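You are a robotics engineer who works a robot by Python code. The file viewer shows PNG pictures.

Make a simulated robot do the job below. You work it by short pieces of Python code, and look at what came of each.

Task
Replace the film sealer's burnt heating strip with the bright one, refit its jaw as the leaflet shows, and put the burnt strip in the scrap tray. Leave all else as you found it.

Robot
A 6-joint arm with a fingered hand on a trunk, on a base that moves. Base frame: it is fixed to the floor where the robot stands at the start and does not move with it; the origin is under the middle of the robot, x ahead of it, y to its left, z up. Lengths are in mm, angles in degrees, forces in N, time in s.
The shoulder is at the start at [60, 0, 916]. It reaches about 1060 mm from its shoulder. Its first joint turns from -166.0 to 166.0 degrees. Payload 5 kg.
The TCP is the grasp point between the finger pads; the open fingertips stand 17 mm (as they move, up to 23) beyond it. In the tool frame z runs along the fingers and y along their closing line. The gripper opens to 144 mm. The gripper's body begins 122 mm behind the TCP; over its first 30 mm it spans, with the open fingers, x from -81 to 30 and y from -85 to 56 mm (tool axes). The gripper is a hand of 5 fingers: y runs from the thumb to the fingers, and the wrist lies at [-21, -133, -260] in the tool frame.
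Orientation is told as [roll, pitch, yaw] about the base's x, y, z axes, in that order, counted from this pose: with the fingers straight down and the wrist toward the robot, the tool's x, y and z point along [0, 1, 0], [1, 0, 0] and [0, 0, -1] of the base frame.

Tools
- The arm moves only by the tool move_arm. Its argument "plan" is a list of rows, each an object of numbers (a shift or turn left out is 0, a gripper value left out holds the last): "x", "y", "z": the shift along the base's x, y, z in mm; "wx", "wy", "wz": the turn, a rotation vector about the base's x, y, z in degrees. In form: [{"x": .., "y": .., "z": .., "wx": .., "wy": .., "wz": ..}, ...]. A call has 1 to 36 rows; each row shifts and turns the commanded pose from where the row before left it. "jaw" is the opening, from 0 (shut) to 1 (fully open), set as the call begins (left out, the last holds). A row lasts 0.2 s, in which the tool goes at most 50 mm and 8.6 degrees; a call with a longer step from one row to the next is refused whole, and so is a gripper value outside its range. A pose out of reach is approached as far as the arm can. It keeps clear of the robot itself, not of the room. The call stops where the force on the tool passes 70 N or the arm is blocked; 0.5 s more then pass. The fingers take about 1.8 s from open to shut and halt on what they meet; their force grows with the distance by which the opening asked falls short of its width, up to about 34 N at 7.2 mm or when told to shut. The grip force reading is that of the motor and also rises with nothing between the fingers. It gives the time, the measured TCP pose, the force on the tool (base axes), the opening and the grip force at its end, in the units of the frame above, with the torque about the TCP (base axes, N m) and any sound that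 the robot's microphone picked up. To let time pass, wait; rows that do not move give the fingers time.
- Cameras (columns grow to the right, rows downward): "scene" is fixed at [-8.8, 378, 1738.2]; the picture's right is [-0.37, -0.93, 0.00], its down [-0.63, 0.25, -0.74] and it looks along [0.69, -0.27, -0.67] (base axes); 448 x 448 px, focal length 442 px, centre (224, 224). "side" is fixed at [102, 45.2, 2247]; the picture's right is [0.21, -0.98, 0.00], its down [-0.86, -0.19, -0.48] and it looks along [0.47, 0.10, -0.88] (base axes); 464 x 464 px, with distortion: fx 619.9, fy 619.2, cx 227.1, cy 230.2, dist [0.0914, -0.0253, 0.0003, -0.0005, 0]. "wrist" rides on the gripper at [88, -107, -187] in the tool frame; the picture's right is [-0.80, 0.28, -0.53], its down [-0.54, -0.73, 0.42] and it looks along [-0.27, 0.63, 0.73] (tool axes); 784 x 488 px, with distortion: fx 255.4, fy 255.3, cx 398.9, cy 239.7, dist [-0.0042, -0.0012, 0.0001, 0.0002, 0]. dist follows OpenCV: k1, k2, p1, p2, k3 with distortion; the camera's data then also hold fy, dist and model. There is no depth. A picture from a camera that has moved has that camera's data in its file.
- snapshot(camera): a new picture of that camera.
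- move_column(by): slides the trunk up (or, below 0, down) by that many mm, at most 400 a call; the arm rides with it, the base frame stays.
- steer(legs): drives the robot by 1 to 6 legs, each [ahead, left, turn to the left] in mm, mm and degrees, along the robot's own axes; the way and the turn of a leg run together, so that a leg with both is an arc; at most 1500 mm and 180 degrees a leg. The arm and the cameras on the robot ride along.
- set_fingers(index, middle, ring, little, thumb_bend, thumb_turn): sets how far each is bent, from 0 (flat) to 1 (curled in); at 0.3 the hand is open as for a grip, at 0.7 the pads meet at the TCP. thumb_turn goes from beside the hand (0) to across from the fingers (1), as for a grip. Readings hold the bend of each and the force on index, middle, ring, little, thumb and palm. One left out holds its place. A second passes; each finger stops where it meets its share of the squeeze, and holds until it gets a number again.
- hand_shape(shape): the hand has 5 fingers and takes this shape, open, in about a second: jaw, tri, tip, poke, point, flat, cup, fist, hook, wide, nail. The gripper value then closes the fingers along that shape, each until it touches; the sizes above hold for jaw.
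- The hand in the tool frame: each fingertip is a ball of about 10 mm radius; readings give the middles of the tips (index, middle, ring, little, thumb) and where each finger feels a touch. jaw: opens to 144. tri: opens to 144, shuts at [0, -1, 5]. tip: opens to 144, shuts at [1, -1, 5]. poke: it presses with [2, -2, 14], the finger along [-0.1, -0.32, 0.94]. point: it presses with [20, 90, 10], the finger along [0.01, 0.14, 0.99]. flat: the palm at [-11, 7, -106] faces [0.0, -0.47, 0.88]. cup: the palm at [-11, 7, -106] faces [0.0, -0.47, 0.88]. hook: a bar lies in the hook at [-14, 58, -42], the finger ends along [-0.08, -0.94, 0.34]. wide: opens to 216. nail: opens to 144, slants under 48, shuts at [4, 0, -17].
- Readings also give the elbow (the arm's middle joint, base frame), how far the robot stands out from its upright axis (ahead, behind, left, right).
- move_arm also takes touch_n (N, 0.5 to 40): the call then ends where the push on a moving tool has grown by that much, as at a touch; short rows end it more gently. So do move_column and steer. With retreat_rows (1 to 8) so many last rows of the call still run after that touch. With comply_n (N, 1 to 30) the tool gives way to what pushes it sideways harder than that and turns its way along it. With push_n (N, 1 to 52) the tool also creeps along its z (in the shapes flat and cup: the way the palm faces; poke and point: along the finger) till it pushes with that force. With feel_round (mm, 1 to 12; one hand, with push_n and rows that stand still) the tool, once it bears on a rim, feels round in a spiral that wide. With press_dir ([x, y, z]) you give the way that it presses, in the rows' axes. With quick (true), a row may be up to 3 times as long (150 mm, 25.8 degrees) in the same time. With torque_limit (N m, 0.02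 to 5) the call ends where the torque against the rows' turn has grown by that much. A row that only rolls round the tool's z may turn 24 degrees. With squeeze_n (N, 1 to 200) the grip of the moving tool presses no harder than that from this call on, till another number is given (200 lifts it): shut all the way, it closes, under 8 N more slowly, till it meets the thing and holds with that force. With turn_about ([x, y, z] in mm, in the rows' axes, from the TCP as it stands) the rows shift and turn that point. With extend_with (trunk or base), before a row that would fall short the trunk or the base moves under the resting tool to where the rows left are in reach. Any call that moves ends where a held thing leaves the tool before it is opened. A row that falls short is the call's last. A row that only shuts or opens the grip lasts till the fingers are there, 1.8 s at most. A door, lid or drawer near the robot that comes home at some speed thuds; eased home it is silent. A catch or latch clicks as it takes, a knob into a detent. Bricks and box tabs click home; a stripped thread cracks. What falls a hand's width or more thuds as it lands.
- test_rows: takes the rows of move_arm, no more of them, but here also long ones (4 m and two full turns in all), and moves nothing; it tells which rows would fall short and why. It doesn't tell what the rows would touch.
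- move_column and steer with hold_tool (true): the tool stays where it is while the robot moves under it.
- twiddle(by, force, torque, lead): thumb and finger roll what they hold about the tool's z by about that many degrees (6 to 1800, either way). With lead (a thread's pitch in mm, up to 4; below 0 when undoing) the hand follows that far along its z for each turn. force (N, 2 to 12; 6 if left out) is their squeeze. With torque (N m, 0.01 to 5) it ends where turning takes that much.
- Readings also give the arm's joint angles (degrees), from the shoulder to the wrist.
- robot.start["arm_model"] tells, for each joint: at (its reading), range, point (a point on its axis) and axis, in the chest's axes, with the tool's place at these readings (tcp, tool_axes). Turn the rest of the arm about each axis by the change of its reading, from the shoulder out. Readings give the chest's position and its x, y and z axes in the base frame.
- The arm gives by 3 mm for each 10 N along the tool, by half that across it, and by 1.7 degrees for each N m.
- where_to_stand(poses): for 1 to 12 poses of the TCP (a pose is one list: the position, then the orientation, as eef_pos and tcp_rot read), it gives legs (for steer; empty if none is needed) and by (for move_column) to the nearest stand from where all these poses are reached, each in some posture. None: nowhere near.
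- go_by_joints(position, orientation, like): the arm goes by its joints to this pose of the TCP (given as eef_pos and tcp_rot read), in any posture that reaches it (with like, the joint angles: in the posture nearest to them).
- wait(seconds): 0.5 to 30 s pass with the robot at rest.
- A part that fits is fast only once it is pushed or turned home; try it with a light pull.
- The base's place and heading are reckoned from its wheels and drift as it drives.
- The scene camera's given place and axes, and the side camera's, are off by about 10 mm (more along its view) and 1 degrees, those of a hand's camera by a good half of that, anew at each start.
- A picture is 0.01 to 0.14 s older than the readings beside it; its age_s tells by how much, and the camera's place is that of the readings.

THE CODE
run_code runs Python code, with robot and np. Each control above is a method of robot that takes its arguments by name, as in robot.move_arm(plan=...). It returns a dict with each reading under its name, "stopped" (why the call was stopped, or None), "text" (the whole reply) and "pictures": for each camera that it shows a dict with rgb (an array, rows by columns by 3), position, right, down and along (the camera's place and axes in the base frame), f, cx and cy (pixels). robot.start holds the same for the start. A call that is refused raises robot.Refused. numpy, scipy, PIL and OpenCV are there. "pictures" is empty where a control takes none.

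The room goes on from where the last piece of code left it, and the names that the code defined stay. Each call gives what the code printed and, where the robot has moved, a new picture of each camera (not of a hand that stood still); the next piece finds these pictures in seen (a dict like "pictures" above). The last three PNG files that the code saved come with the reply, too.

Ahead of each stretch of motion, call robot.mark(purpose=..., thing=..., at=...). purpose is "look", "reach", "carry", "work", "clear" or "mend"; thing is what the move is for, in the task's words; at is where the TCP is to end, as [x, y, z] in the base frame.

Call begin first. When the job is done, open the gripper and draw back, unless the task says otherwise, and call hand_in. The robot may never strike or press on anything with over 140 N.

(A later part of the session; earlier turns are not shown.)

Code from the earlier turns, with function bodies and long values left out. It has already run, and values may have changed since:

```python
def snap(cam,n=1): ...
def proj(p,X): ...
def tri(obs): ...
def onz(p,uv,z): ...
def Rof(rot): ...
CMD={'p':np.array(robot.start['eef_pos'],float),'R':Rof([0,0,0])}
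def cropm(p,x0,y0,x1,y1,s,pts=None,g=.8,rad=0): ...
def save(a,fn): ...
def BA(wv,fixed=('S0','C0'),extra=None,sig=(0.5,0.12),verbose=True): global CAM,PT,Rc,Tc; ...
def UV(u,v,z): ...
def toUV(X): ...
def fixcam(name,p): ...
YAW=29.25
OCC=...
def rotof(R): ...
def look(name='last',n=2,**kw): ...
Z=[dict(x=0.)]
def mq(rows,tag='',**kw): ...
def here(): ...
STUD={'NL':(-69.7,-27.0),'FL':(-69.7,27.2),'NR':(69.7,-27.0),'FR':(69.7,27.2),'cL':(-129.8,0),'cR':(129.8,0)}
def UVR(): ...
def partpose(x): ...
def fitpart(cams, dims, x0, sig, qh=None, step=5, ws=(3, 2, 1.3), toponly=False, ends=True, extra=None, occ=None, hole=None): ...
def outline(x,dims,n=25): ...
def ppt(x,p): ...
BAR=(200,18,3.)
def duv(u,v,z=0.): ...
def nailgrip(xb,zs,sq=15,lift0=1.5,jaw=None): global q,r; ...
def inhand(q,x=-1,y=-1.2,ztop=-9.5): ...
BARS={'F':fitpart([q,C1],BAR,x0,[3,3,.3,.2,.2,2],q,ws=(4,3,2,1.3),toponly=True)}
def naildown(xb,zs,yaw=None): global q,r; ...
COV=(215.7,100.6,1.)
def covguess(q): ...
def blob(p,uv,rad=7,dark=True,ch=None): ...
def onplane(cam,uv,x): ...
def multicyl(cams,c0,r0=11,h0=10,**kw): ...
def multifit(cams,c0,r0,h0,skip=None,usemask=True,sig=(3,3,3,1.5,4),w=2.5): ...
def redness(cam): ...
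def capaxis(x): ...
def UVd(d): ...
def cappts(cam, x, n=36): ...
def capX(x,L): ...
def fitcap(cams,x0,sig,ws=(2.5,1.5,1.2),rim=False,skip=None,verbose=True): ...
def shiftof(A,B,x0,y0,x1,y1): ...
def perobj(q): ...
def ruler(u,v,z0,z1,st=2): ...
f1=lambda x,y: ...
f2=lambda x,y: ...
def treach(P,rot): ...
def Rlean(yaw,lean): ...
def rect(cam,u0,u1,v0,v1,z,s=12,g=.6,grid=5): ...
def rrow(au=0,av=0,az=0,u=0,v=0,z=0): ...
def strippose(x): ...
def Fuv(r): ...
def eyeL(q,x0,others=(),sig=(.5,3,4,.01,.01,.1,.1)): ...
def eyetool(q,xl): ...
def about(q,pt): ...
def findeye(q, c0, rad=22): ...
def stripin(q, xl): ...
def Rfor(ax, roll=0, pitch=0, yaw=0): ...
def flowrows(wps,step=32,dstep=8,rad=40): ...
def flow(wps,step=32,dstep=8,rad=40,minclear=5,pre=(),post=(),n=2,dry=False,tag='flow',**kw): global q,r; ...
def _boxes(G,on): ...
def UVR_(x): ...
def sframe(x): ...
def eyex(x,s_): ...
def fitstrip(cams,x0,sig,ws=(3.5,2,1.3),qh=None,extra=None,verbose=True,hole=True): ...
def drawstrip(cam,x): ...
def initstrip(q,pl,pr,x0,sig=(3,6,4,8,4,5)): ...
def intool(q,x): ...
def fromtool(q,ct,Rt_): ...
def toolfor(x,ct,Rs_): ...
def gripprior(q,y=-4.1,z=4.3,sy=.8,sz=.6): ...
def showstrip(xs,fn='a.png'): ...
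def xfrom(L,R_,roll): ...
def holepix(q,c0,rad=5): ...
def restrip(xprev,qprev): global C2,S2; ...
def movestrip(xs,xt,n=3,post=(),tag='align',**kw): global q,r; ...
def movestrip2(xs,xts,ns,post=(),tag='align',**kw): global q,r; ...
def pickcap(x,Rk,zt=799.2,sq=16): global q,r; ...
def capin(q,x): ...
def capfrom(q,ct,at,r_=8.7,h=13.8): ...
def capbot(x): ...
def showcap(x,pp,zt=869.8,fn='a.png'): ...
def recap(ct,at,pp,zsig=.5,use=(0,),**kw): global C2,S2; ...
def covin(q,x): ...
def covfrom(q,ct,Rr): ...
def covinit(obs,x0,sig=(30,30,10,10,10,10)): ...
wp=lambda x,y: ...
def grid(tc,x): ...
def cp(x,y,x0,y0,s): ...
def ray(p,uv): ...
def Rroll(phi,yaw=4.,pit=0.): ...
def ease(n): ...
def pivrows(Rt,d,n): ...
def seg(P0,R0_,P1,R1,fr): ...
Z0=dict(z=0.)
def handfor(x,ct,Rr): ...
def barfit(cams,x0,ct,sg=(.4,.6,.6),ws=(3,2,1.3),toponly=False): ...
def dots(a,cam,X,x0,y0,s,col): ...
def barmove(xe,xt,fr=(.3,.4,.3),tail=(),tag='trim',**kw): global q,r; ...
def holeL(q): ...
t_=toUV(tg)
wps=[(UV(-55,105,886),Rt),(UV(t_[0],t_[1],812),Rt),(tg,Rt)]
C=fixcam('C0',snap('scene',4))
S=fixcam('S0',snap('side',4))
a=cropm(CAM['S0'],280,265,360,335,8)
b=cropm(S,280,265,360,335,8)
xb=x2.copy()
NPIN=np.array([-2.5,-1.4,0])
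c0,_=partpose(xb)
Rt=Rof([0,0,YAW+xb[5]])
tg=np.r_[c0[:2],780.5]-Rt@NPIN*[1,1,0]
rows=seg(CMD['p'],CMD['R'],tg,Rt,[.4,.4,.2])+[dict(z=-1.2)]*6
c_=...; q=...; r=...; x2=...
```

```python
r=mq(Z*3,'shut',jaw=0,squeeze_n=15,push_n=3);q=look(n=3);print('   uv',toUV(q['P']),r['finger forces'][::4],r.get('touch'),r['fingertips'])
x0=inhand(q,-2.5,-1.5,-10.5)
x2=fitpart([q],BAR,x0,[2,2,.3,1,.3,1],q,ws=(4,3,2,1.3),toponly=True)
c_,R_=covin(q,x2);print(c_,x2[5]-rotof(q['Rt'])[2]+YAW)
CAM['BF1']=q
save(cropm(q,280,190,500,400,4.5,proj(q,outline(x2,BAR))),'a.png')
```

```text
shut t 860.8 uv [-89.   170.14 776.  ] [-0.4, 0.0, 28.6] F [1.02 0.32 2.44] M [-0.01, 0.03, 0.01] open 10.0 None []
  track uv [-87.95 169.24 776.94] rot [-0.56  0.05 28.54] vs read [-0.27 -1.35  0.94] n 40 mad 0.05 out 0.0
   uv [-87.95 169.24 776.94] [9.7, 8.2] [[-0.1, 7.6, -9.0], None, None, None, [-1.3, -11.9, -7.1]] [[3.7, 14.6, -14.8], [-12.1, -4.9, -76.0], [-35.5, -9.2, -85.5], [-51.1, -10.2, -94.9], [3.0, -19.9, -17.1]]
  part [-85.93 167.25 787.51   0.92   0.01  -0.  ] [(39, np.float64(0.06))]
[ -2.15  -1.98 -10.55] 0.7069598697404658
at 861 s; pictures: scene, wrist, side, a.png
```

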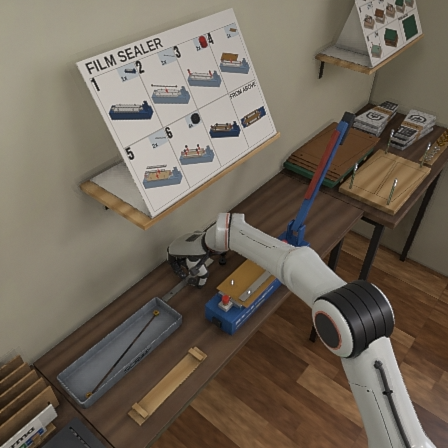

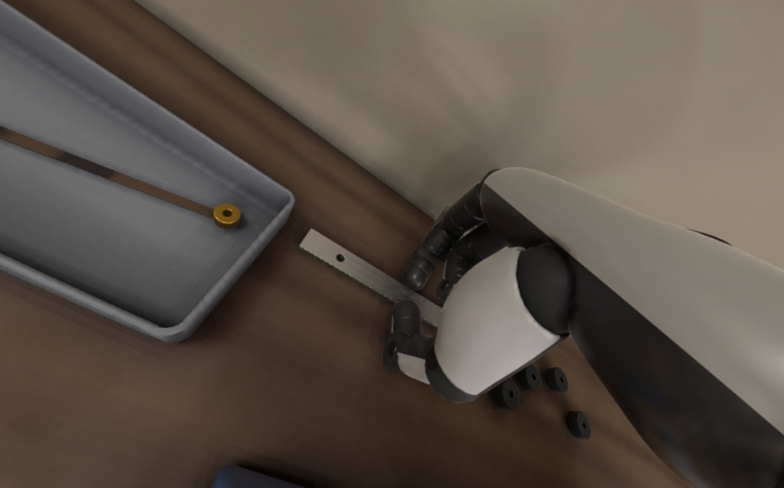

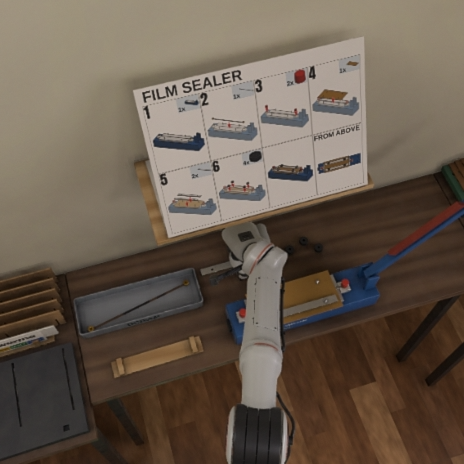

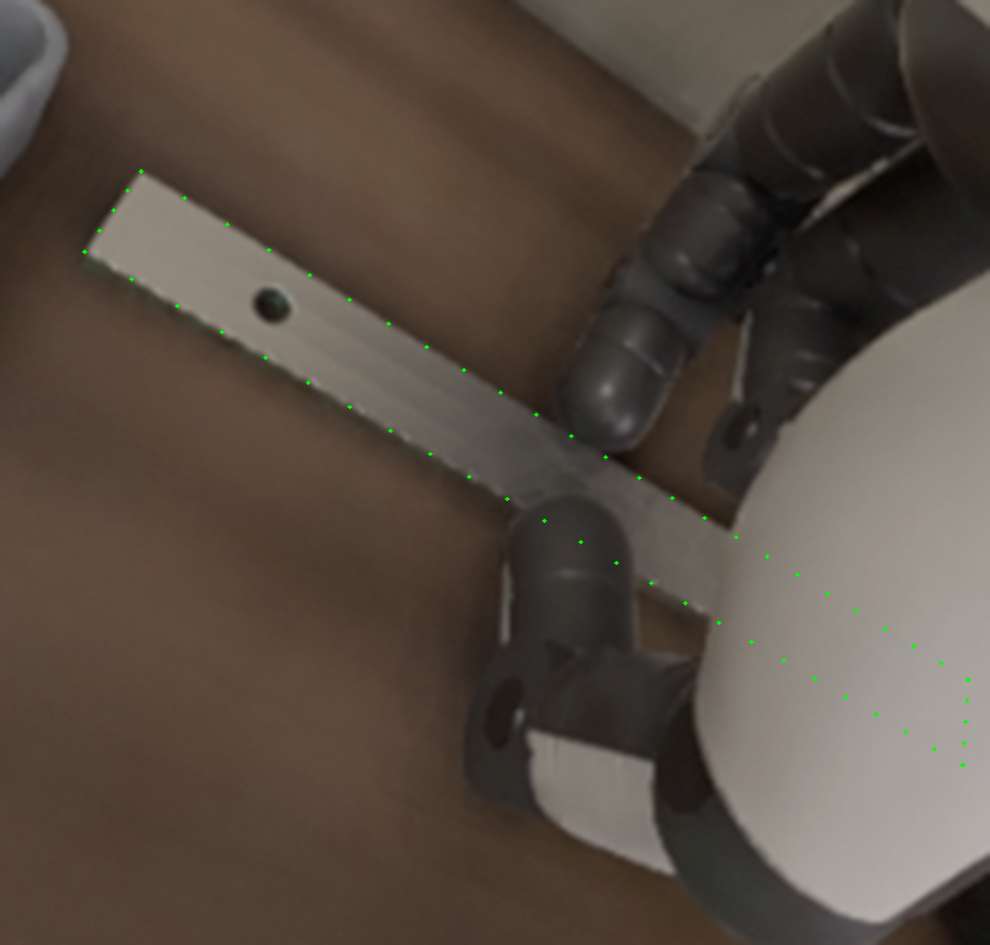

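```python
robot.mark(purpose='carry',thing='far bar',at=[float(x) for x in UV(-2,29.6,850)])
cc,Rcc=c_.copy(),R_.copy();ref=q
r=mq([Z0]+[dict(z=z) for z in(2,5,8,7,4)],'lift');q=look(n=3)
print(r['finger forces'][::4],r.get('touch'))
CT=np.array([-2.2,-2.2,-10.6])
xg=covfrom(q,cc,Rcc);print(xg)
x2=fitpart([q],BAR,xg,[.3,.5,.5,3,6,.3],q,ws=(6,4,3,2,1.3),toponly=True)
c_,R_=covin(q,x2);print(c_)
a=cropm(ref,290,220,450,330,5);b=cropm(q,290,220,450,330,5,proj(q,outline(x2,BAR)));save(np.vstack([a,b]),'a.png')
```

```text
lift t 862.4 uv [-90.09 170.64 799.8 ] [-0.5, 0.0, 28.6] F [-1.2 -0.5  0.2] M [0.0, 0.02, 0.0] open 8.2 None []
  track uv [-90.33 169.84 801.67] rot [-0.55  0.01 28.61] vs read [-0.81 -0.18  1.87] n 49 mad 0.05 out 0.0
[13.5, 13.5] [[-0.7, 7.1, -7.2], None, None, None, [-2.5, -11.0, -6.4]]
[-88.31 167.83 812.24   0.96   0.01   0.07]
  part [-88.2  167.32 811.98   2.49  -2.55   0.05] [(39, np.float64(0.03))]
[ -2.26  -2.49 -10.28]
at 862 s; pictures: scene, wrist, side, a.png
```

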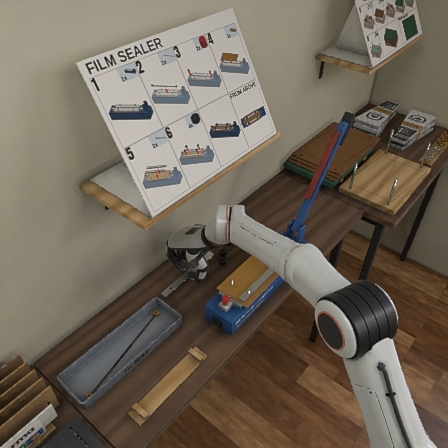

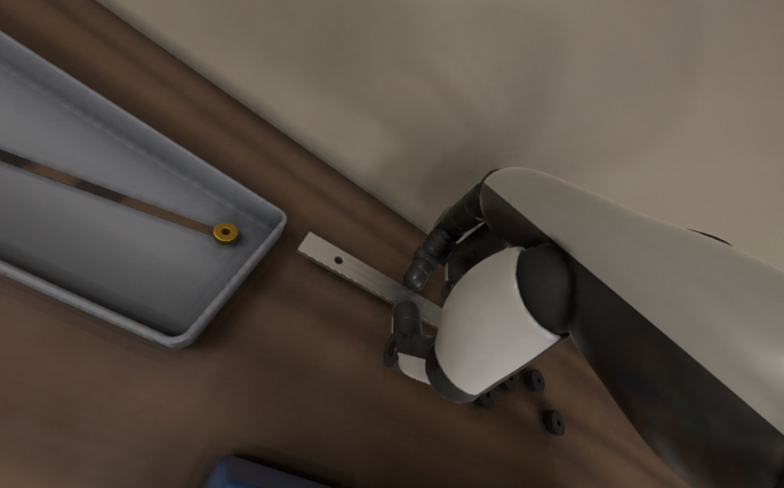

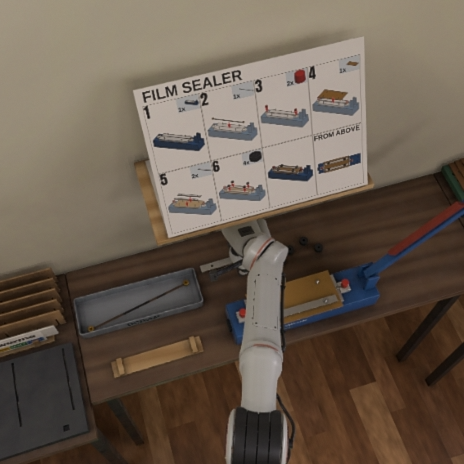

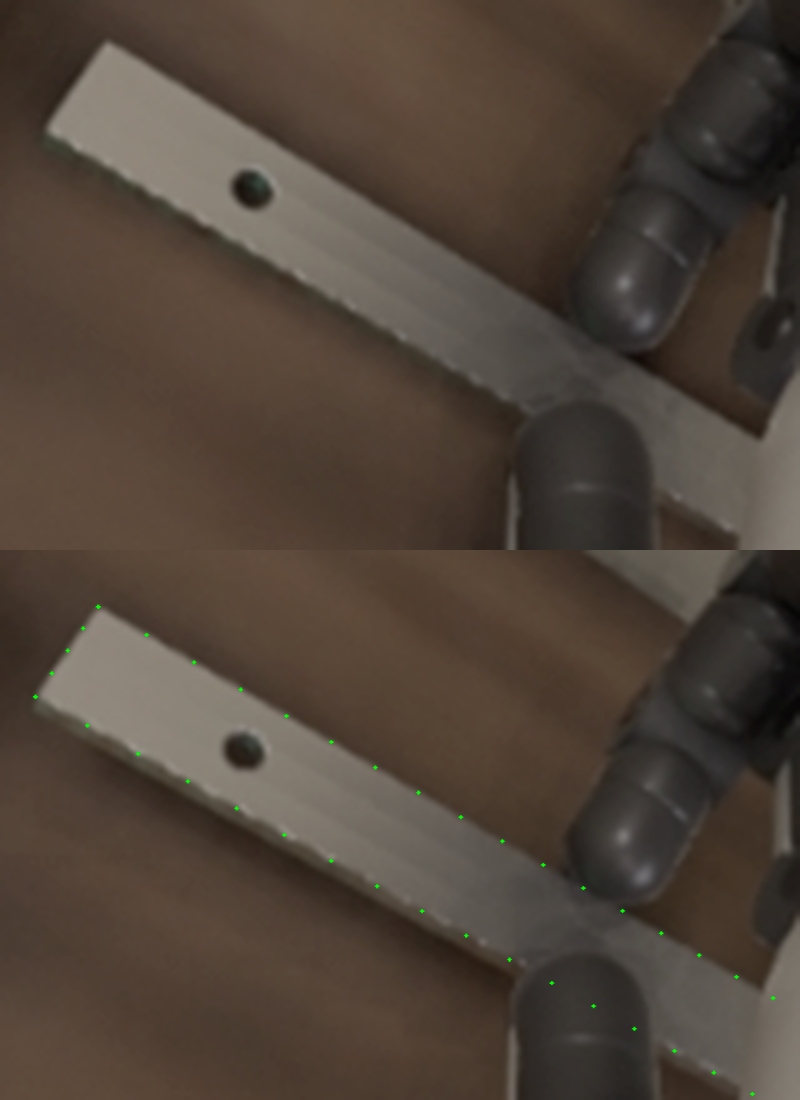

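```python
cc,Rcc=c_.copy(),R_.copy();ref=q
P,Rt=handfor([.1,27.3,879.5,2.,-1.,.05],cc,Rcc);t_=toUV(P);print(t_,rotof(Rt))
wps=[(UV(-75,130,870),q['Rt']),(UV(-22,60,888),Rt),(UV(t_[0],t_[1],884),Rt),(P,Rt)]
r=flow(wps,step=24,rad=30,minclear=3,n=3)
print(r['finger forces'][::4],r.get('touch'))
xe=covfrom(q,cc,Rcc);print(xe,ppt(xe,[[-70,0,0],[70,0,0]]))
C=fixcam('C0',snap('scene',6));S=fixcam('S0',snap('side',3))
a=cropm(ref,290,220,450,330,5);b=cropm(q,290,220,450,330,5,np.r_[proj(q,outline(xe,BAR)),proj(q,[UV(*ppt(xe,[-70,0,0])),UV(*STUD['FL'],856),UV(*STUD['FL'],869)])]);save(np.vstack([a,b]),'a.png')
a=cropm(C,202,245,292,310,11);dots(a,C,np.r_[outline(xe,BAR,9),[UV(*ppt(xe,[-70,0,0]))]],202,245,11,(255,0,0));save(a,'b.png')
```

```text
[ -2.31  29.73 869.23] [ 0.99  0.52 28.6 ]
rows 14 clear {'shelf': 13, 'leaf': 35, 'wall': 37, 'jaw': 29}
flow t 865.6 uv [ -0.98  31.79 868.2 ] [1.2, 0.5, 28.6] F [-0.1  0.3 -0.3] M [-0.01, 0.02, 0.02] open 8.2 None []
  track uv [ -1.42  31.16 867.48] rot [ 1.18  0.53 28.64] vs read [-0.76  0.08 -0.72] n 188 mad 0.23 out 0.2
      err uv [ 0.89  1.43 -1.76]
[13.7, 13.8] [[-1.9, 7.2, -6.2], None, None, None, [-2.4, -11.2, -6.3]]
[  1.03  28.74 877.74   2.    -0.8    0.09] [[-68.96  28.63 876.76]
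 [ 71.02  28.85 878.72]]
at 866 s; pictures: scene, wrist, side, a.png, b.png
```

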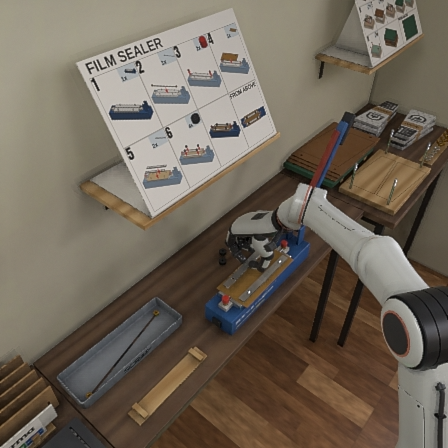

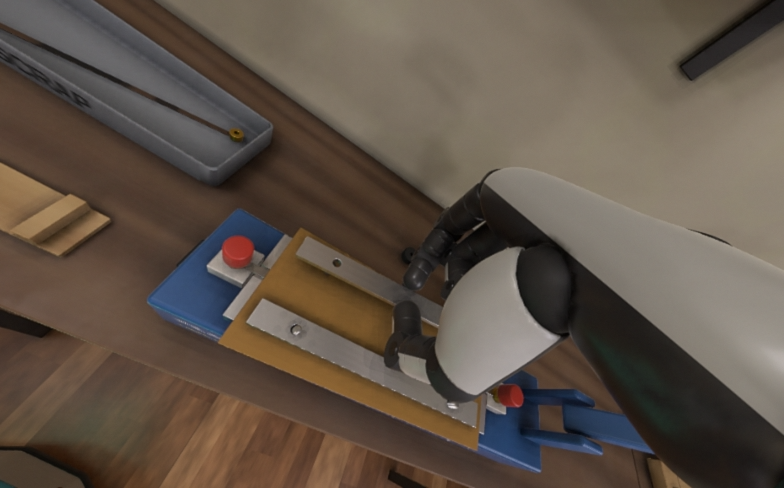

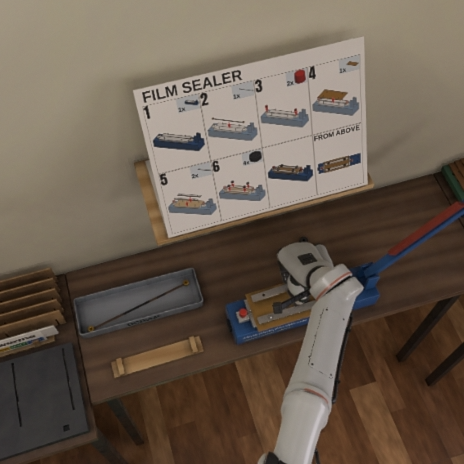

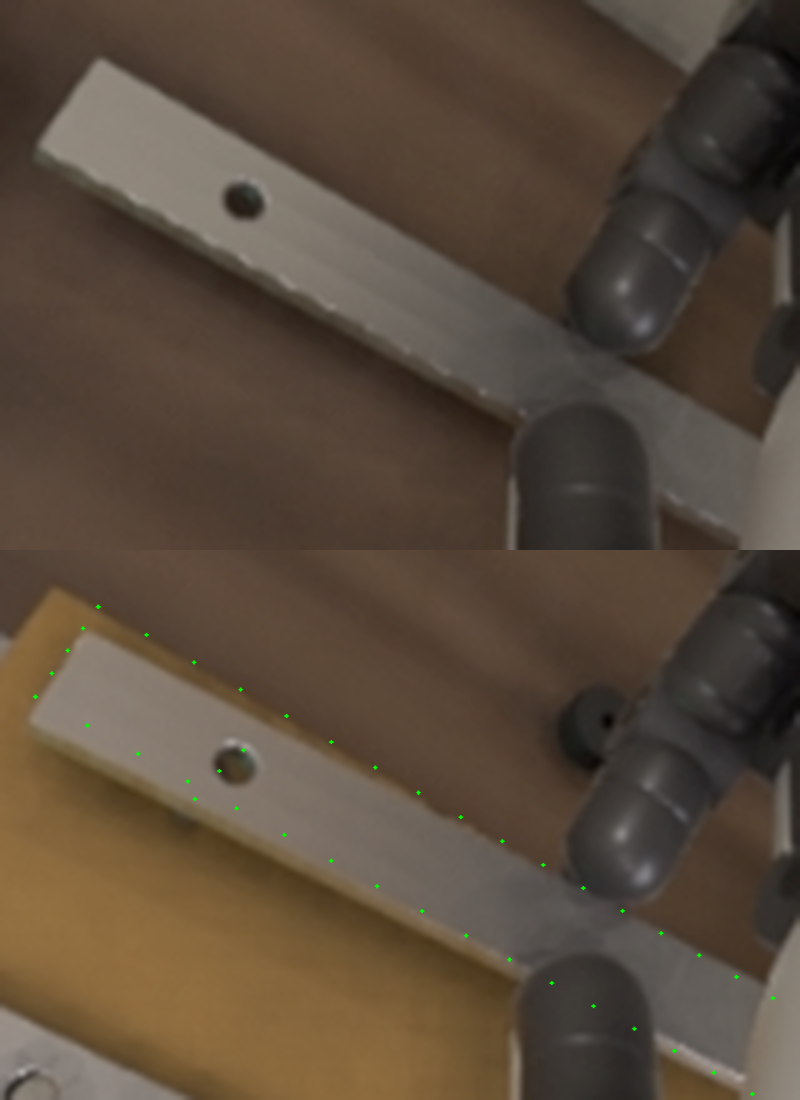

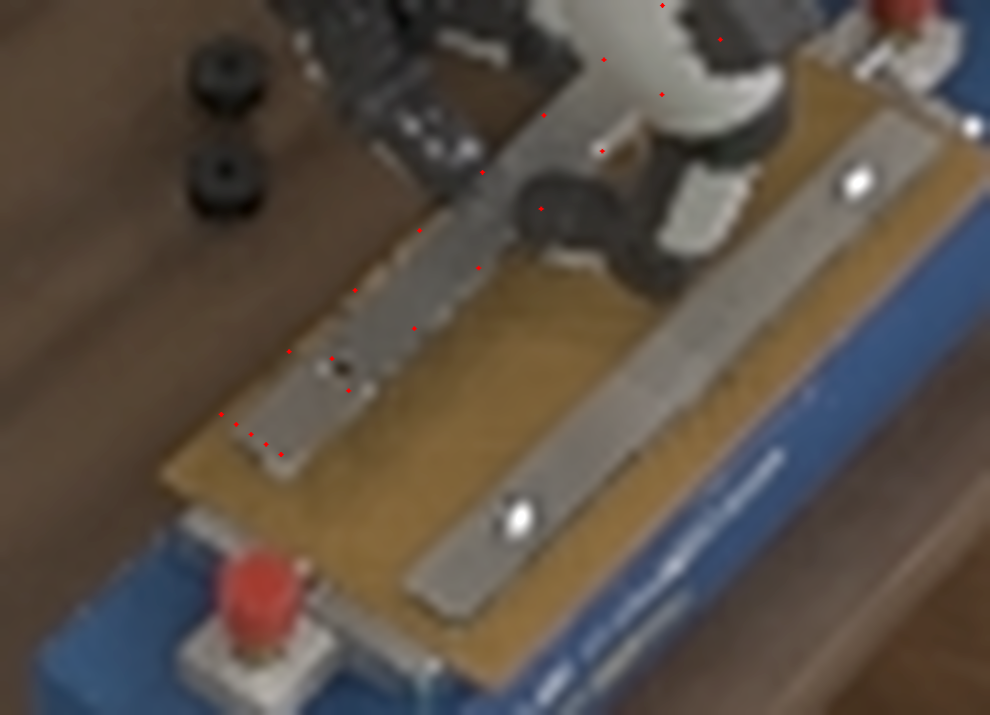

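```python
C=fixcam('C0',snap('scene',12))
save(cropm(C,214,268,256,310,24),'a.png')
save(cropm(q,235,225,365,350,8),'b.png')
```

```text
at 866 s; pictures: a.png, b.png
```

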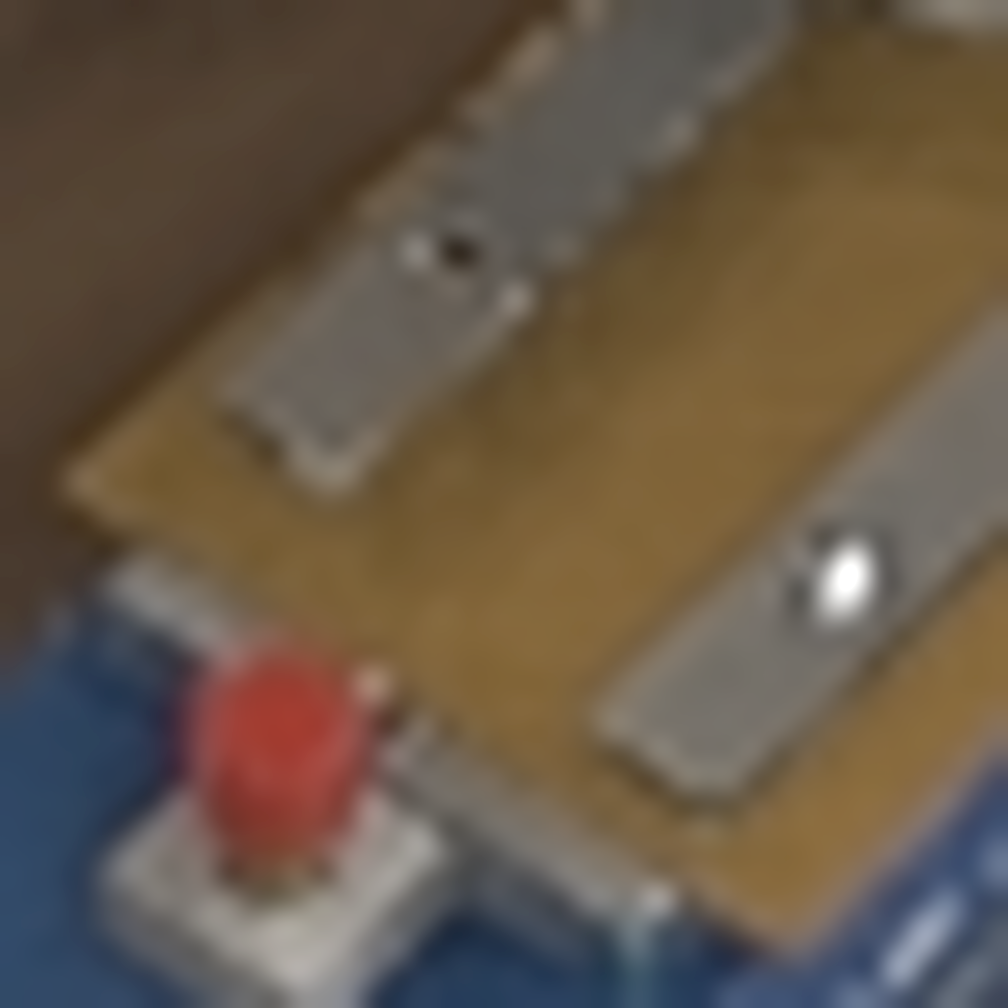

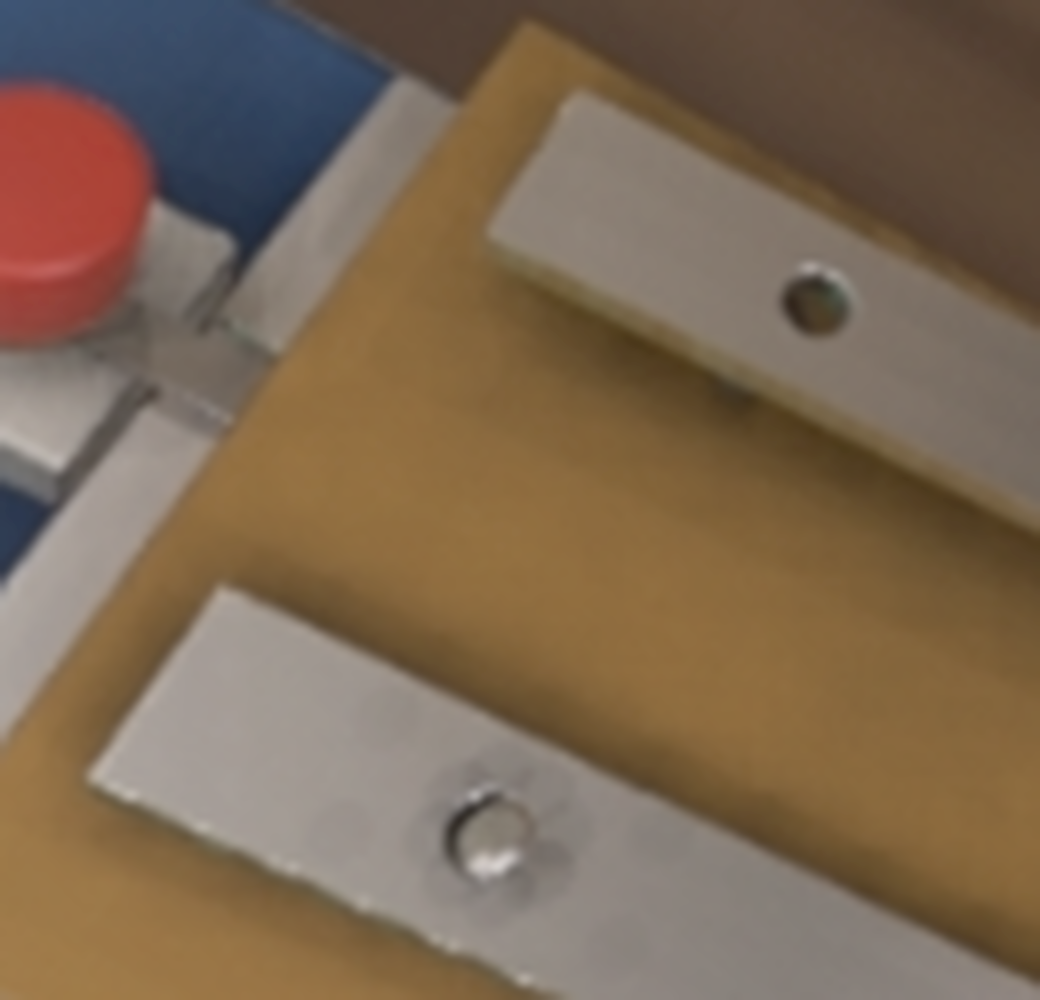

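```python
def tr2(a,b):
    X,e=tri([(q,cp(*a,235,225,8)),(C,cp(*b,214,268,24))]);return toUV(X).round(1),np.round(e,1).tolist()
print('near bar far corner',tr2((221,583),(588,718)));print('near bar near corner',tr2((86,778),(712,806)))
print('far bar far corner',tr2((577,88),(210,392)));print('far bar near corner',tr2((486,237),(333,480)))
print('far hole',tr2((818,300),(450,245)))
print('cover corner',tr2((528,17),(60,482)))
print('NL stud',toUV(onz(q,cp(494,835,235,225,8),865.)),'hole',toUV(onz(q,cp(489,835,235,225,8),860.)))
for z in(872,874,876,878): print(z,toUV(onz(q,cp(818,300,235,225,8),z)))
x2=fitpart([q],BAR,[1,28.6,877.7,2,-2.5,1.5],[.5,.5,.4,3,6,4],q,ws=(5,4,3,2,1.3),toponly=False)
print(ppt(x2,[[-70,0,0],[70,0,0]]))
xN=fitpart([q],BAR,[0,-25.5,860,0,0,.2],[2,2,2,.1,1,1],q,ws=(3,2,1.3),toponly=True)
fitpart([q],COV,[.2,.4,855.3,0,0,.2],[2,2,2,1,1,1],q,ws=(3,2,1.3))
```

```text
near bar far corner (array([-100. ,  -17.2,  860.3]), [[-0.1, 0.4], [-0.1, -0.1]])
near bar near corner (array([-100.1,  -34.4,  859.4]), [[0.1, -0.4], [0.1, 0.0]])
far bar far corner (array([-98.8,  35.7, 871.6]), [[-0.1, 0.2], [-0.0, -0.0]])
far bar near corner (array([-98. ,  19. , 868.8]), [[0.1, -0.2], [0.0, 0.0]])
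far hole (array([-68.8,  26.8, 875.6]), [[-0.0, 0.0], [-0.0, -0.0]])
cover corner (array([-108. ,   49. ,  855.2]), [[-0.3, 0.4], [-0.1, -0.1]])
NL stud [-69.88 -26.55 865.  ] hole [-69.78 -25.61 860.  ]
872 [-68.46  28.68 872.  ]
874 [-68.67  27.62 874.  ]
876 [-68.89  26.56 876.  ]
878 [-69.1   25.49 878.  ]
  part [  1.4   28.49 877.72   4.67  -1.96   2.  ] [(37, np.float64(0.09))]
[[-68.52  26.05 875.32]
 [ 71.31  30.94 880.11]]
  part [  0.05 -26.02 861.09   0.     0.48   0.13] [(72, np.float64(0.1))]
  part [  0.12   0.4  855.18  -0.41  -0.18   0.47] [(105, np.float64(0.08))]
at 866 s; pictures: none, as the robot has not moved
```

```python
xe=np.array([1.3,28.6,877.7,2.5,-3.7,.4]);cc,Rcc=covin(q,xe);ref=q
pv=UV(*ppt(xe,[-70,0,-2]))-q['P']
rows=[rrow(0,.3,-.1,-.6,-.4,.2),rrow(0,.7,-.15,-.6,-.4,0),rrow(0,.7,-.1,0,0,-.5),rrow(0,.3,0,0,0,-1.2),duv(0,0,-1.2)]
r=mq(rows,'down',turn_about=pv.tolist(),touch_n=2);q=look(n=3);print(r['finger forces'][::4],r.get('touch'))
xe=covfrom(q,cc,Rcc);print(xe,ppt(xe,[[-70,0,0],[70,0,0]]))
fitpart([q],COV,[.2,.4,855.3,0,0,.2],[2,2,2,1,1,1],q,ws=(3,2,1.3))
a=cropm(ref,285,220,385,290,7);b=cropm(q,285,220,385,290,7,np.r_[proj(q,outline(xe,BAR)),proj(q,[UV(*STUD['FL'],869)])]);save(np.vstack([a,b]),'a.png')
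```

```text
down t 867.0 uv [ -2.71  30.12 862.1 ] [3.4, 0.6, 28.2] F [ 0.7  0.  -1.2] M [0.05, 0.01, 0.01] open 8.2 None []
  track uv [ -3.26  30.14 862.9 ] rot [ 3.39  0.67 28.35] vs read [-0.25  0.49  0.8 ] n 194 mad 0.21 out 0.19
[13.7, 13.7] [[-1.3, 7.6, -7.6], None, None, None, [-2.8, -11.1, -5.9]]
[ -0.16  27.59 873.02   2.4   -1.49   0.09] [[-70.14  27.48 871.19]
 [ 69.81  27.7  874.84]]
  part [  0.02   0.42 855.06  -0.16  -0.29   0.47] [(110, np.float64(0.06))]
Traceback (most recent call last):
  File "code219", line 7, in <module>
    a=cropm(ref,285,220,385,290,7);b=cropm(q,285,220,385,290,7,np.r_[proj(q,outline(xe,BAR)),proj(q,[UV(*STUD['FL'],869)])]);save(np.vstack([a,b]),'a.png')
                                                               ~~~~~^^^^^^^^^^^^^^^^^^^^^^^^^^^^^^^^^^^^^^^^^^^^^^^^^^^^^^^
ValueError: all the input arrays must have same number of dimensions, but the array at index 0 has 2 dimension(s) and the array at index 1 has 1 dimension(s)
at 867 s; pictures: scene, wrist, side
```

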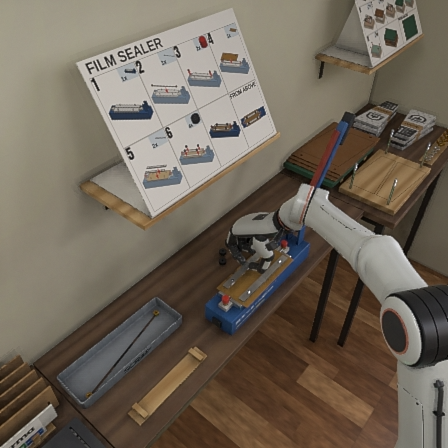

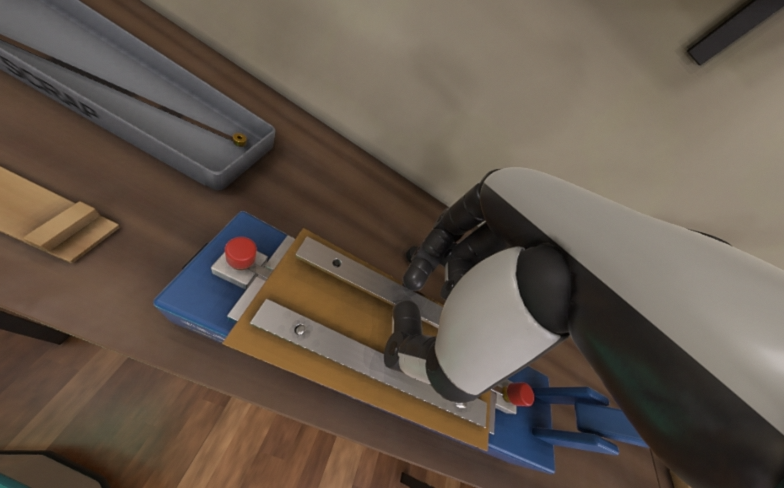

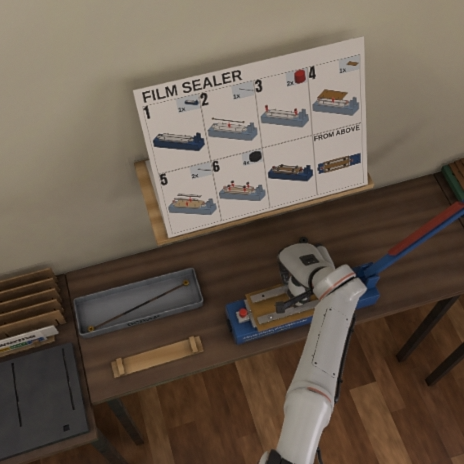

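```python
a=cropm(ref,285,220,385,290,7);b=cropm(q,285,220,385,290,7,proj(q,np.r_[outline(xe,BAR),[UV(*STUD['FL'],869)]]));save(np.vstack([a,b]),'a.png')
a=cropm(ref,327,252,349,274,24);b=cropm(q,327,252,349,274,24,proj(q,[UV(*STUD['FL'],z) for z in(865,869)]));save(np.hstack([a,b]),'b.png')
```

```text
at 867 s; pictures: a.png, b.png
```

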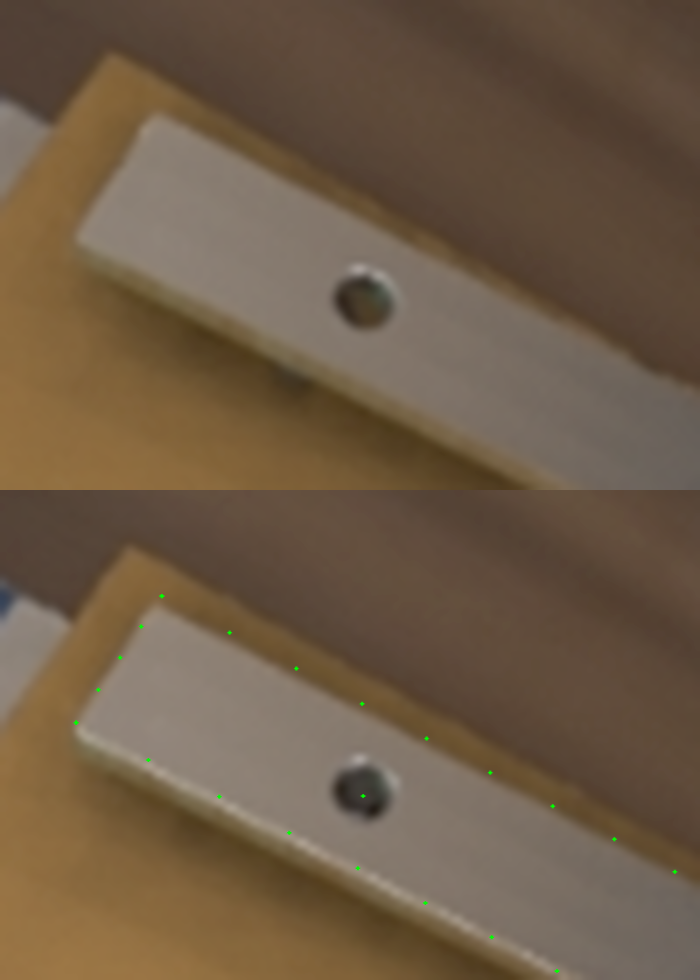

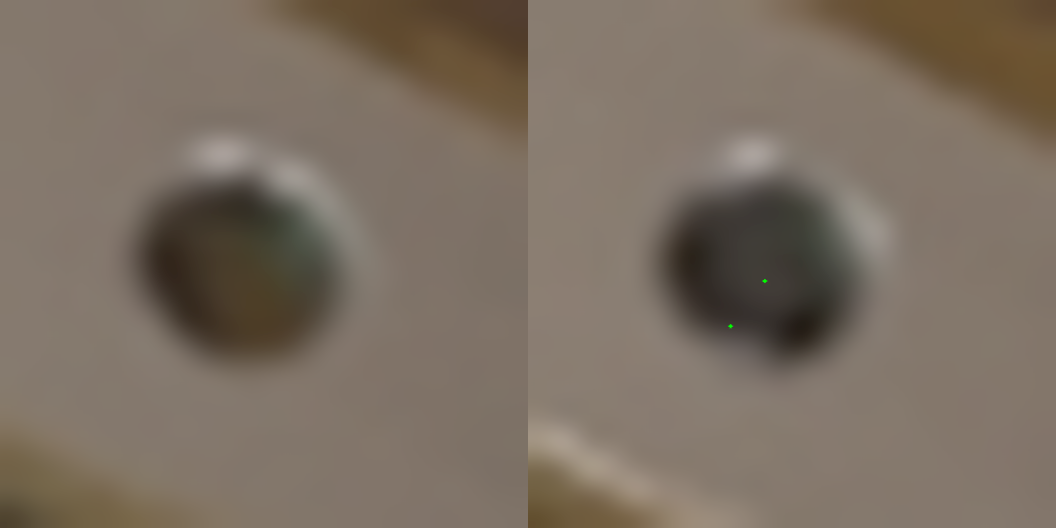

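```python
ref=q;pv=UV(*ppt(xe,[-70,0,-2]))-q['P']
rows=[rrow(0,0,-.2,.2,0,-.5),rrow(0,0,-.2,.1,0,-1),duv(0,0,-1.5),duv(0,0,-1.5),duv(0,0,-1.5)]
r=mq(rows,'down',turn_about=pv.tolist(),touch_n=2.5);q=look(n=3);print(r['finger forces'][::4],r.get('touch'))
xe=covfrom(q,cc,Rcc);print(xe,ppt(xe,[[-70,0,0],[70,0,0]]))
a=cropm(ref,285,220,385,290,7);b=cropm(q,285,220,385,290,7,proj(q,np.r_[outline(xe,BAR),[UV(*STUD['FL'],869)]]));save(np.vstack([a,b]),'a.png')
```

```text
down t 868.5 uv [ -2.68  28.96 856.4 ] [3.4, 0.7, 27.8] F [-0.3  0.1 -0.5] M [0.02, 0.04, 0.02] open 8.2 None []
  track uv [ -2.96  29.2  855.85] rot [ 3.36  0.77 27.87] vs read [ 0.07  0.37 -0.55] n 181 mad 0.18 out 0.2
[13.6, 13.7] [[-2.2, 7.2, -7.0], None, None, None, [-2.8, -10.7, -6.8]]
[  0.11  26.63 865.97   2.3   -1.52  -0.39] [[-69.86  27.1  864.11]
 [ 70.08  26.16 867.84]]
at 869 s; pictures: scene, wrist, side, a.png
```

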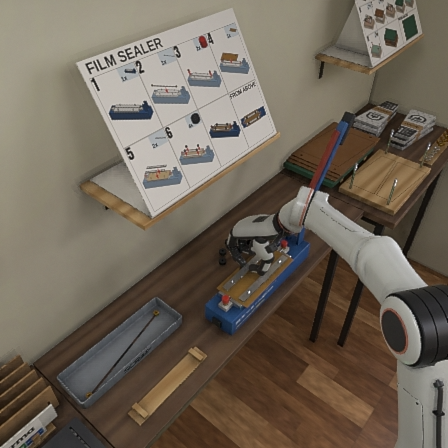

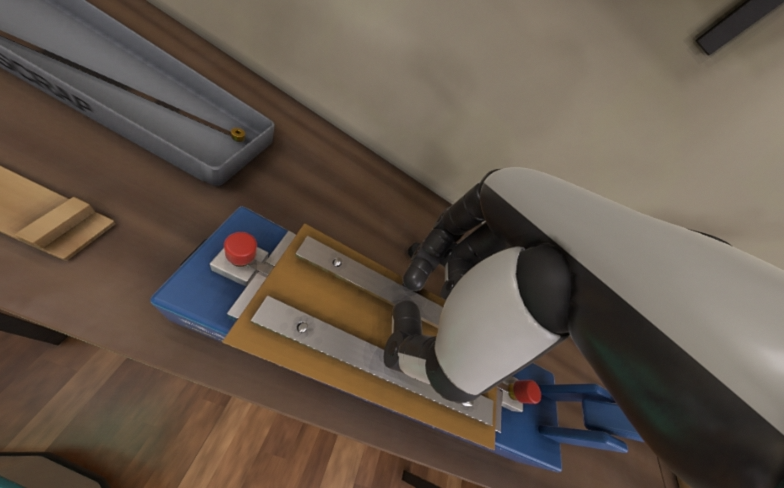

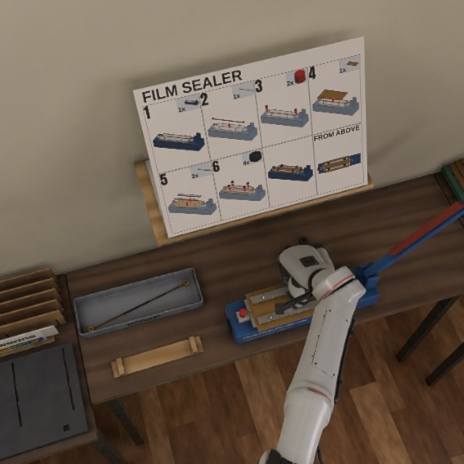

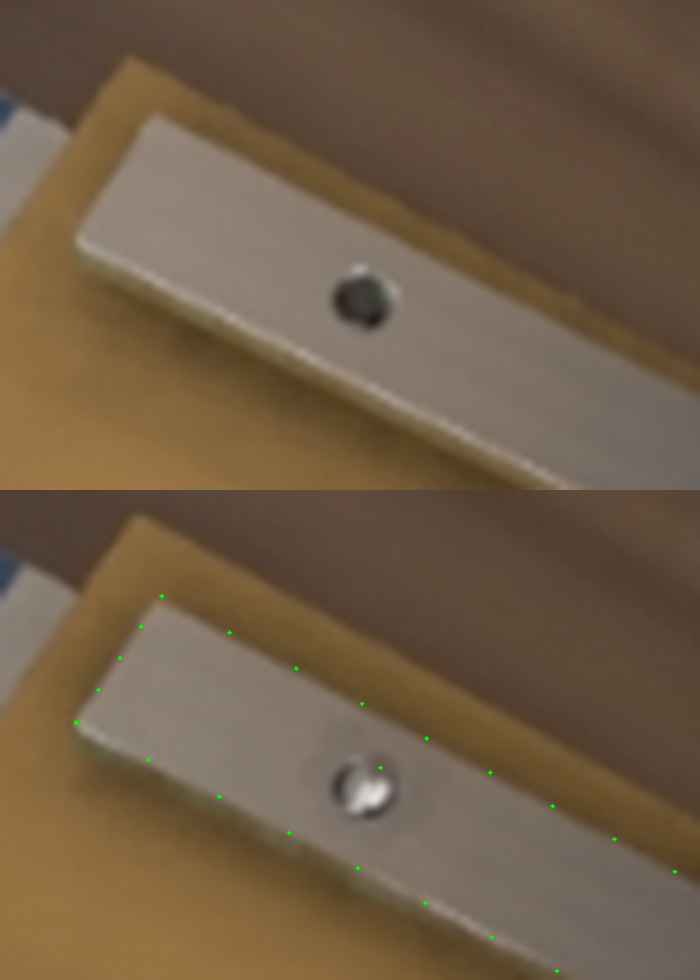

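```python
rows=[rrow(0,0,.15,.2,.4,-1.2),duv(0,0,-1.5),duv(0,0,-1.2),duv(0,0,-1),duv(0,0,-1),duv(0,0,-1)]
r=mq(rows,'down',touch_n=2.5);q=look(n=2);print(r['finger forces'][::4],r.get('touch'))
xe=covfrom(q,cc,Rcc);print(xe)
if xe[2]<863:
    robot.mark(purpose='clear',thing='far bar',at=[float(x) for x in UV(-2,30,895)])
    r=mq([Z0,Z0,Z0]+[duv(0,0,42*e) for e in ease(4)],'off',jaw=26/144)
    q=look(n=3)
    C=fixcam('C0',snap('scene',3));S=fixcam('S0',snap('side',3))
    xF=fitpart([q],BAR,[.2,27.5,860,0,0,0],[2,2,.01,.01,.01,1],q,ws=(3,2,1.3),toponly=True)
    xN=fitpart([q],BAR,[.2,-26,860,0,0,0],[2,2,.01,.01,.01,1],q,ws=(3,2,1.3),toponly=True)
    p=CAM['N1'];fitpart([p],BAR,[.2,27.5,860,0,0,0],[2,2,.01,.01,.01,1],p,ws=(3,2,1.3),toponly=True);fitpart([p],BAR,[.2,-26,860,0,0,0],[2,2,.01,.01,.01,1],p,ws=(3,2,1.3),toponly=True)
    save(np.vstack([rect(p,-120,20,-45,55,860,6),rect(q,-120,20,-45,55,860,6)]),'a.png')
    save(cropm(C,200,225,310,325,9),'b.png')
```

```text
down t 870.4 uv [ -3.35  28.99 850.7 ] [3.4, 0.7, 27.8] F [-0.2 -0.6 -0.6] M [0.04, 0.01, 0.01] open 8.3 stopped in row 6: the force on the tool changed by as much as was asked; the commanded pose now lies on the row's line, as far along as the tool got ["stopped in row 6: the force on the tool changed by as much as was asked; the commanded pose now lies on the row's line, as far along as the tool got"]
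  track uv [ -2.53  29.41 850.17] rot [ 3.4   0.75 27.89] vs read [ 0.77 -0.5  -0.53] n 204 mad 0.26 out 0.21
[14.2, 14.3] [[-1.8, 7.7, -6.8], None, None, None, [-3.0, -10.4, -6.2]]
[  0.55  26.85 860.28   2.32  -1.48  -0.37]
off t 873.1 uv [ -1.09  30.36 891.6 ] [3.4, 0.8, 27.7] F [-0.1  0.2 -0.7] M [-0.04, 0.01, -0.02] open 26.6 None []
  track uv [ -2.32  29.76 892.01] rot [ 3.37  0.79 27.85] vs read [-1.12  0.78  0.41] n 219 mad 0.19 out 0.1
  part [  0.33  26.82 860.     0.     0.    -0.18] [(42, np.float64(0.25))]
  part [  0.04 -25.65 860.     0.    -0.    -0.  ] [(71, np.float64(0.14))]
  part [  0.38  27.51 860.     0.     0.     0.08] [(45, np.float64(0.22))]
  part [ -0.55 -26.95 860.     0.    -0.    -0.44] [(72, np.float64(0.14))]
at 873 s; pictures: scene, wrist, side, a.png, b.png
```

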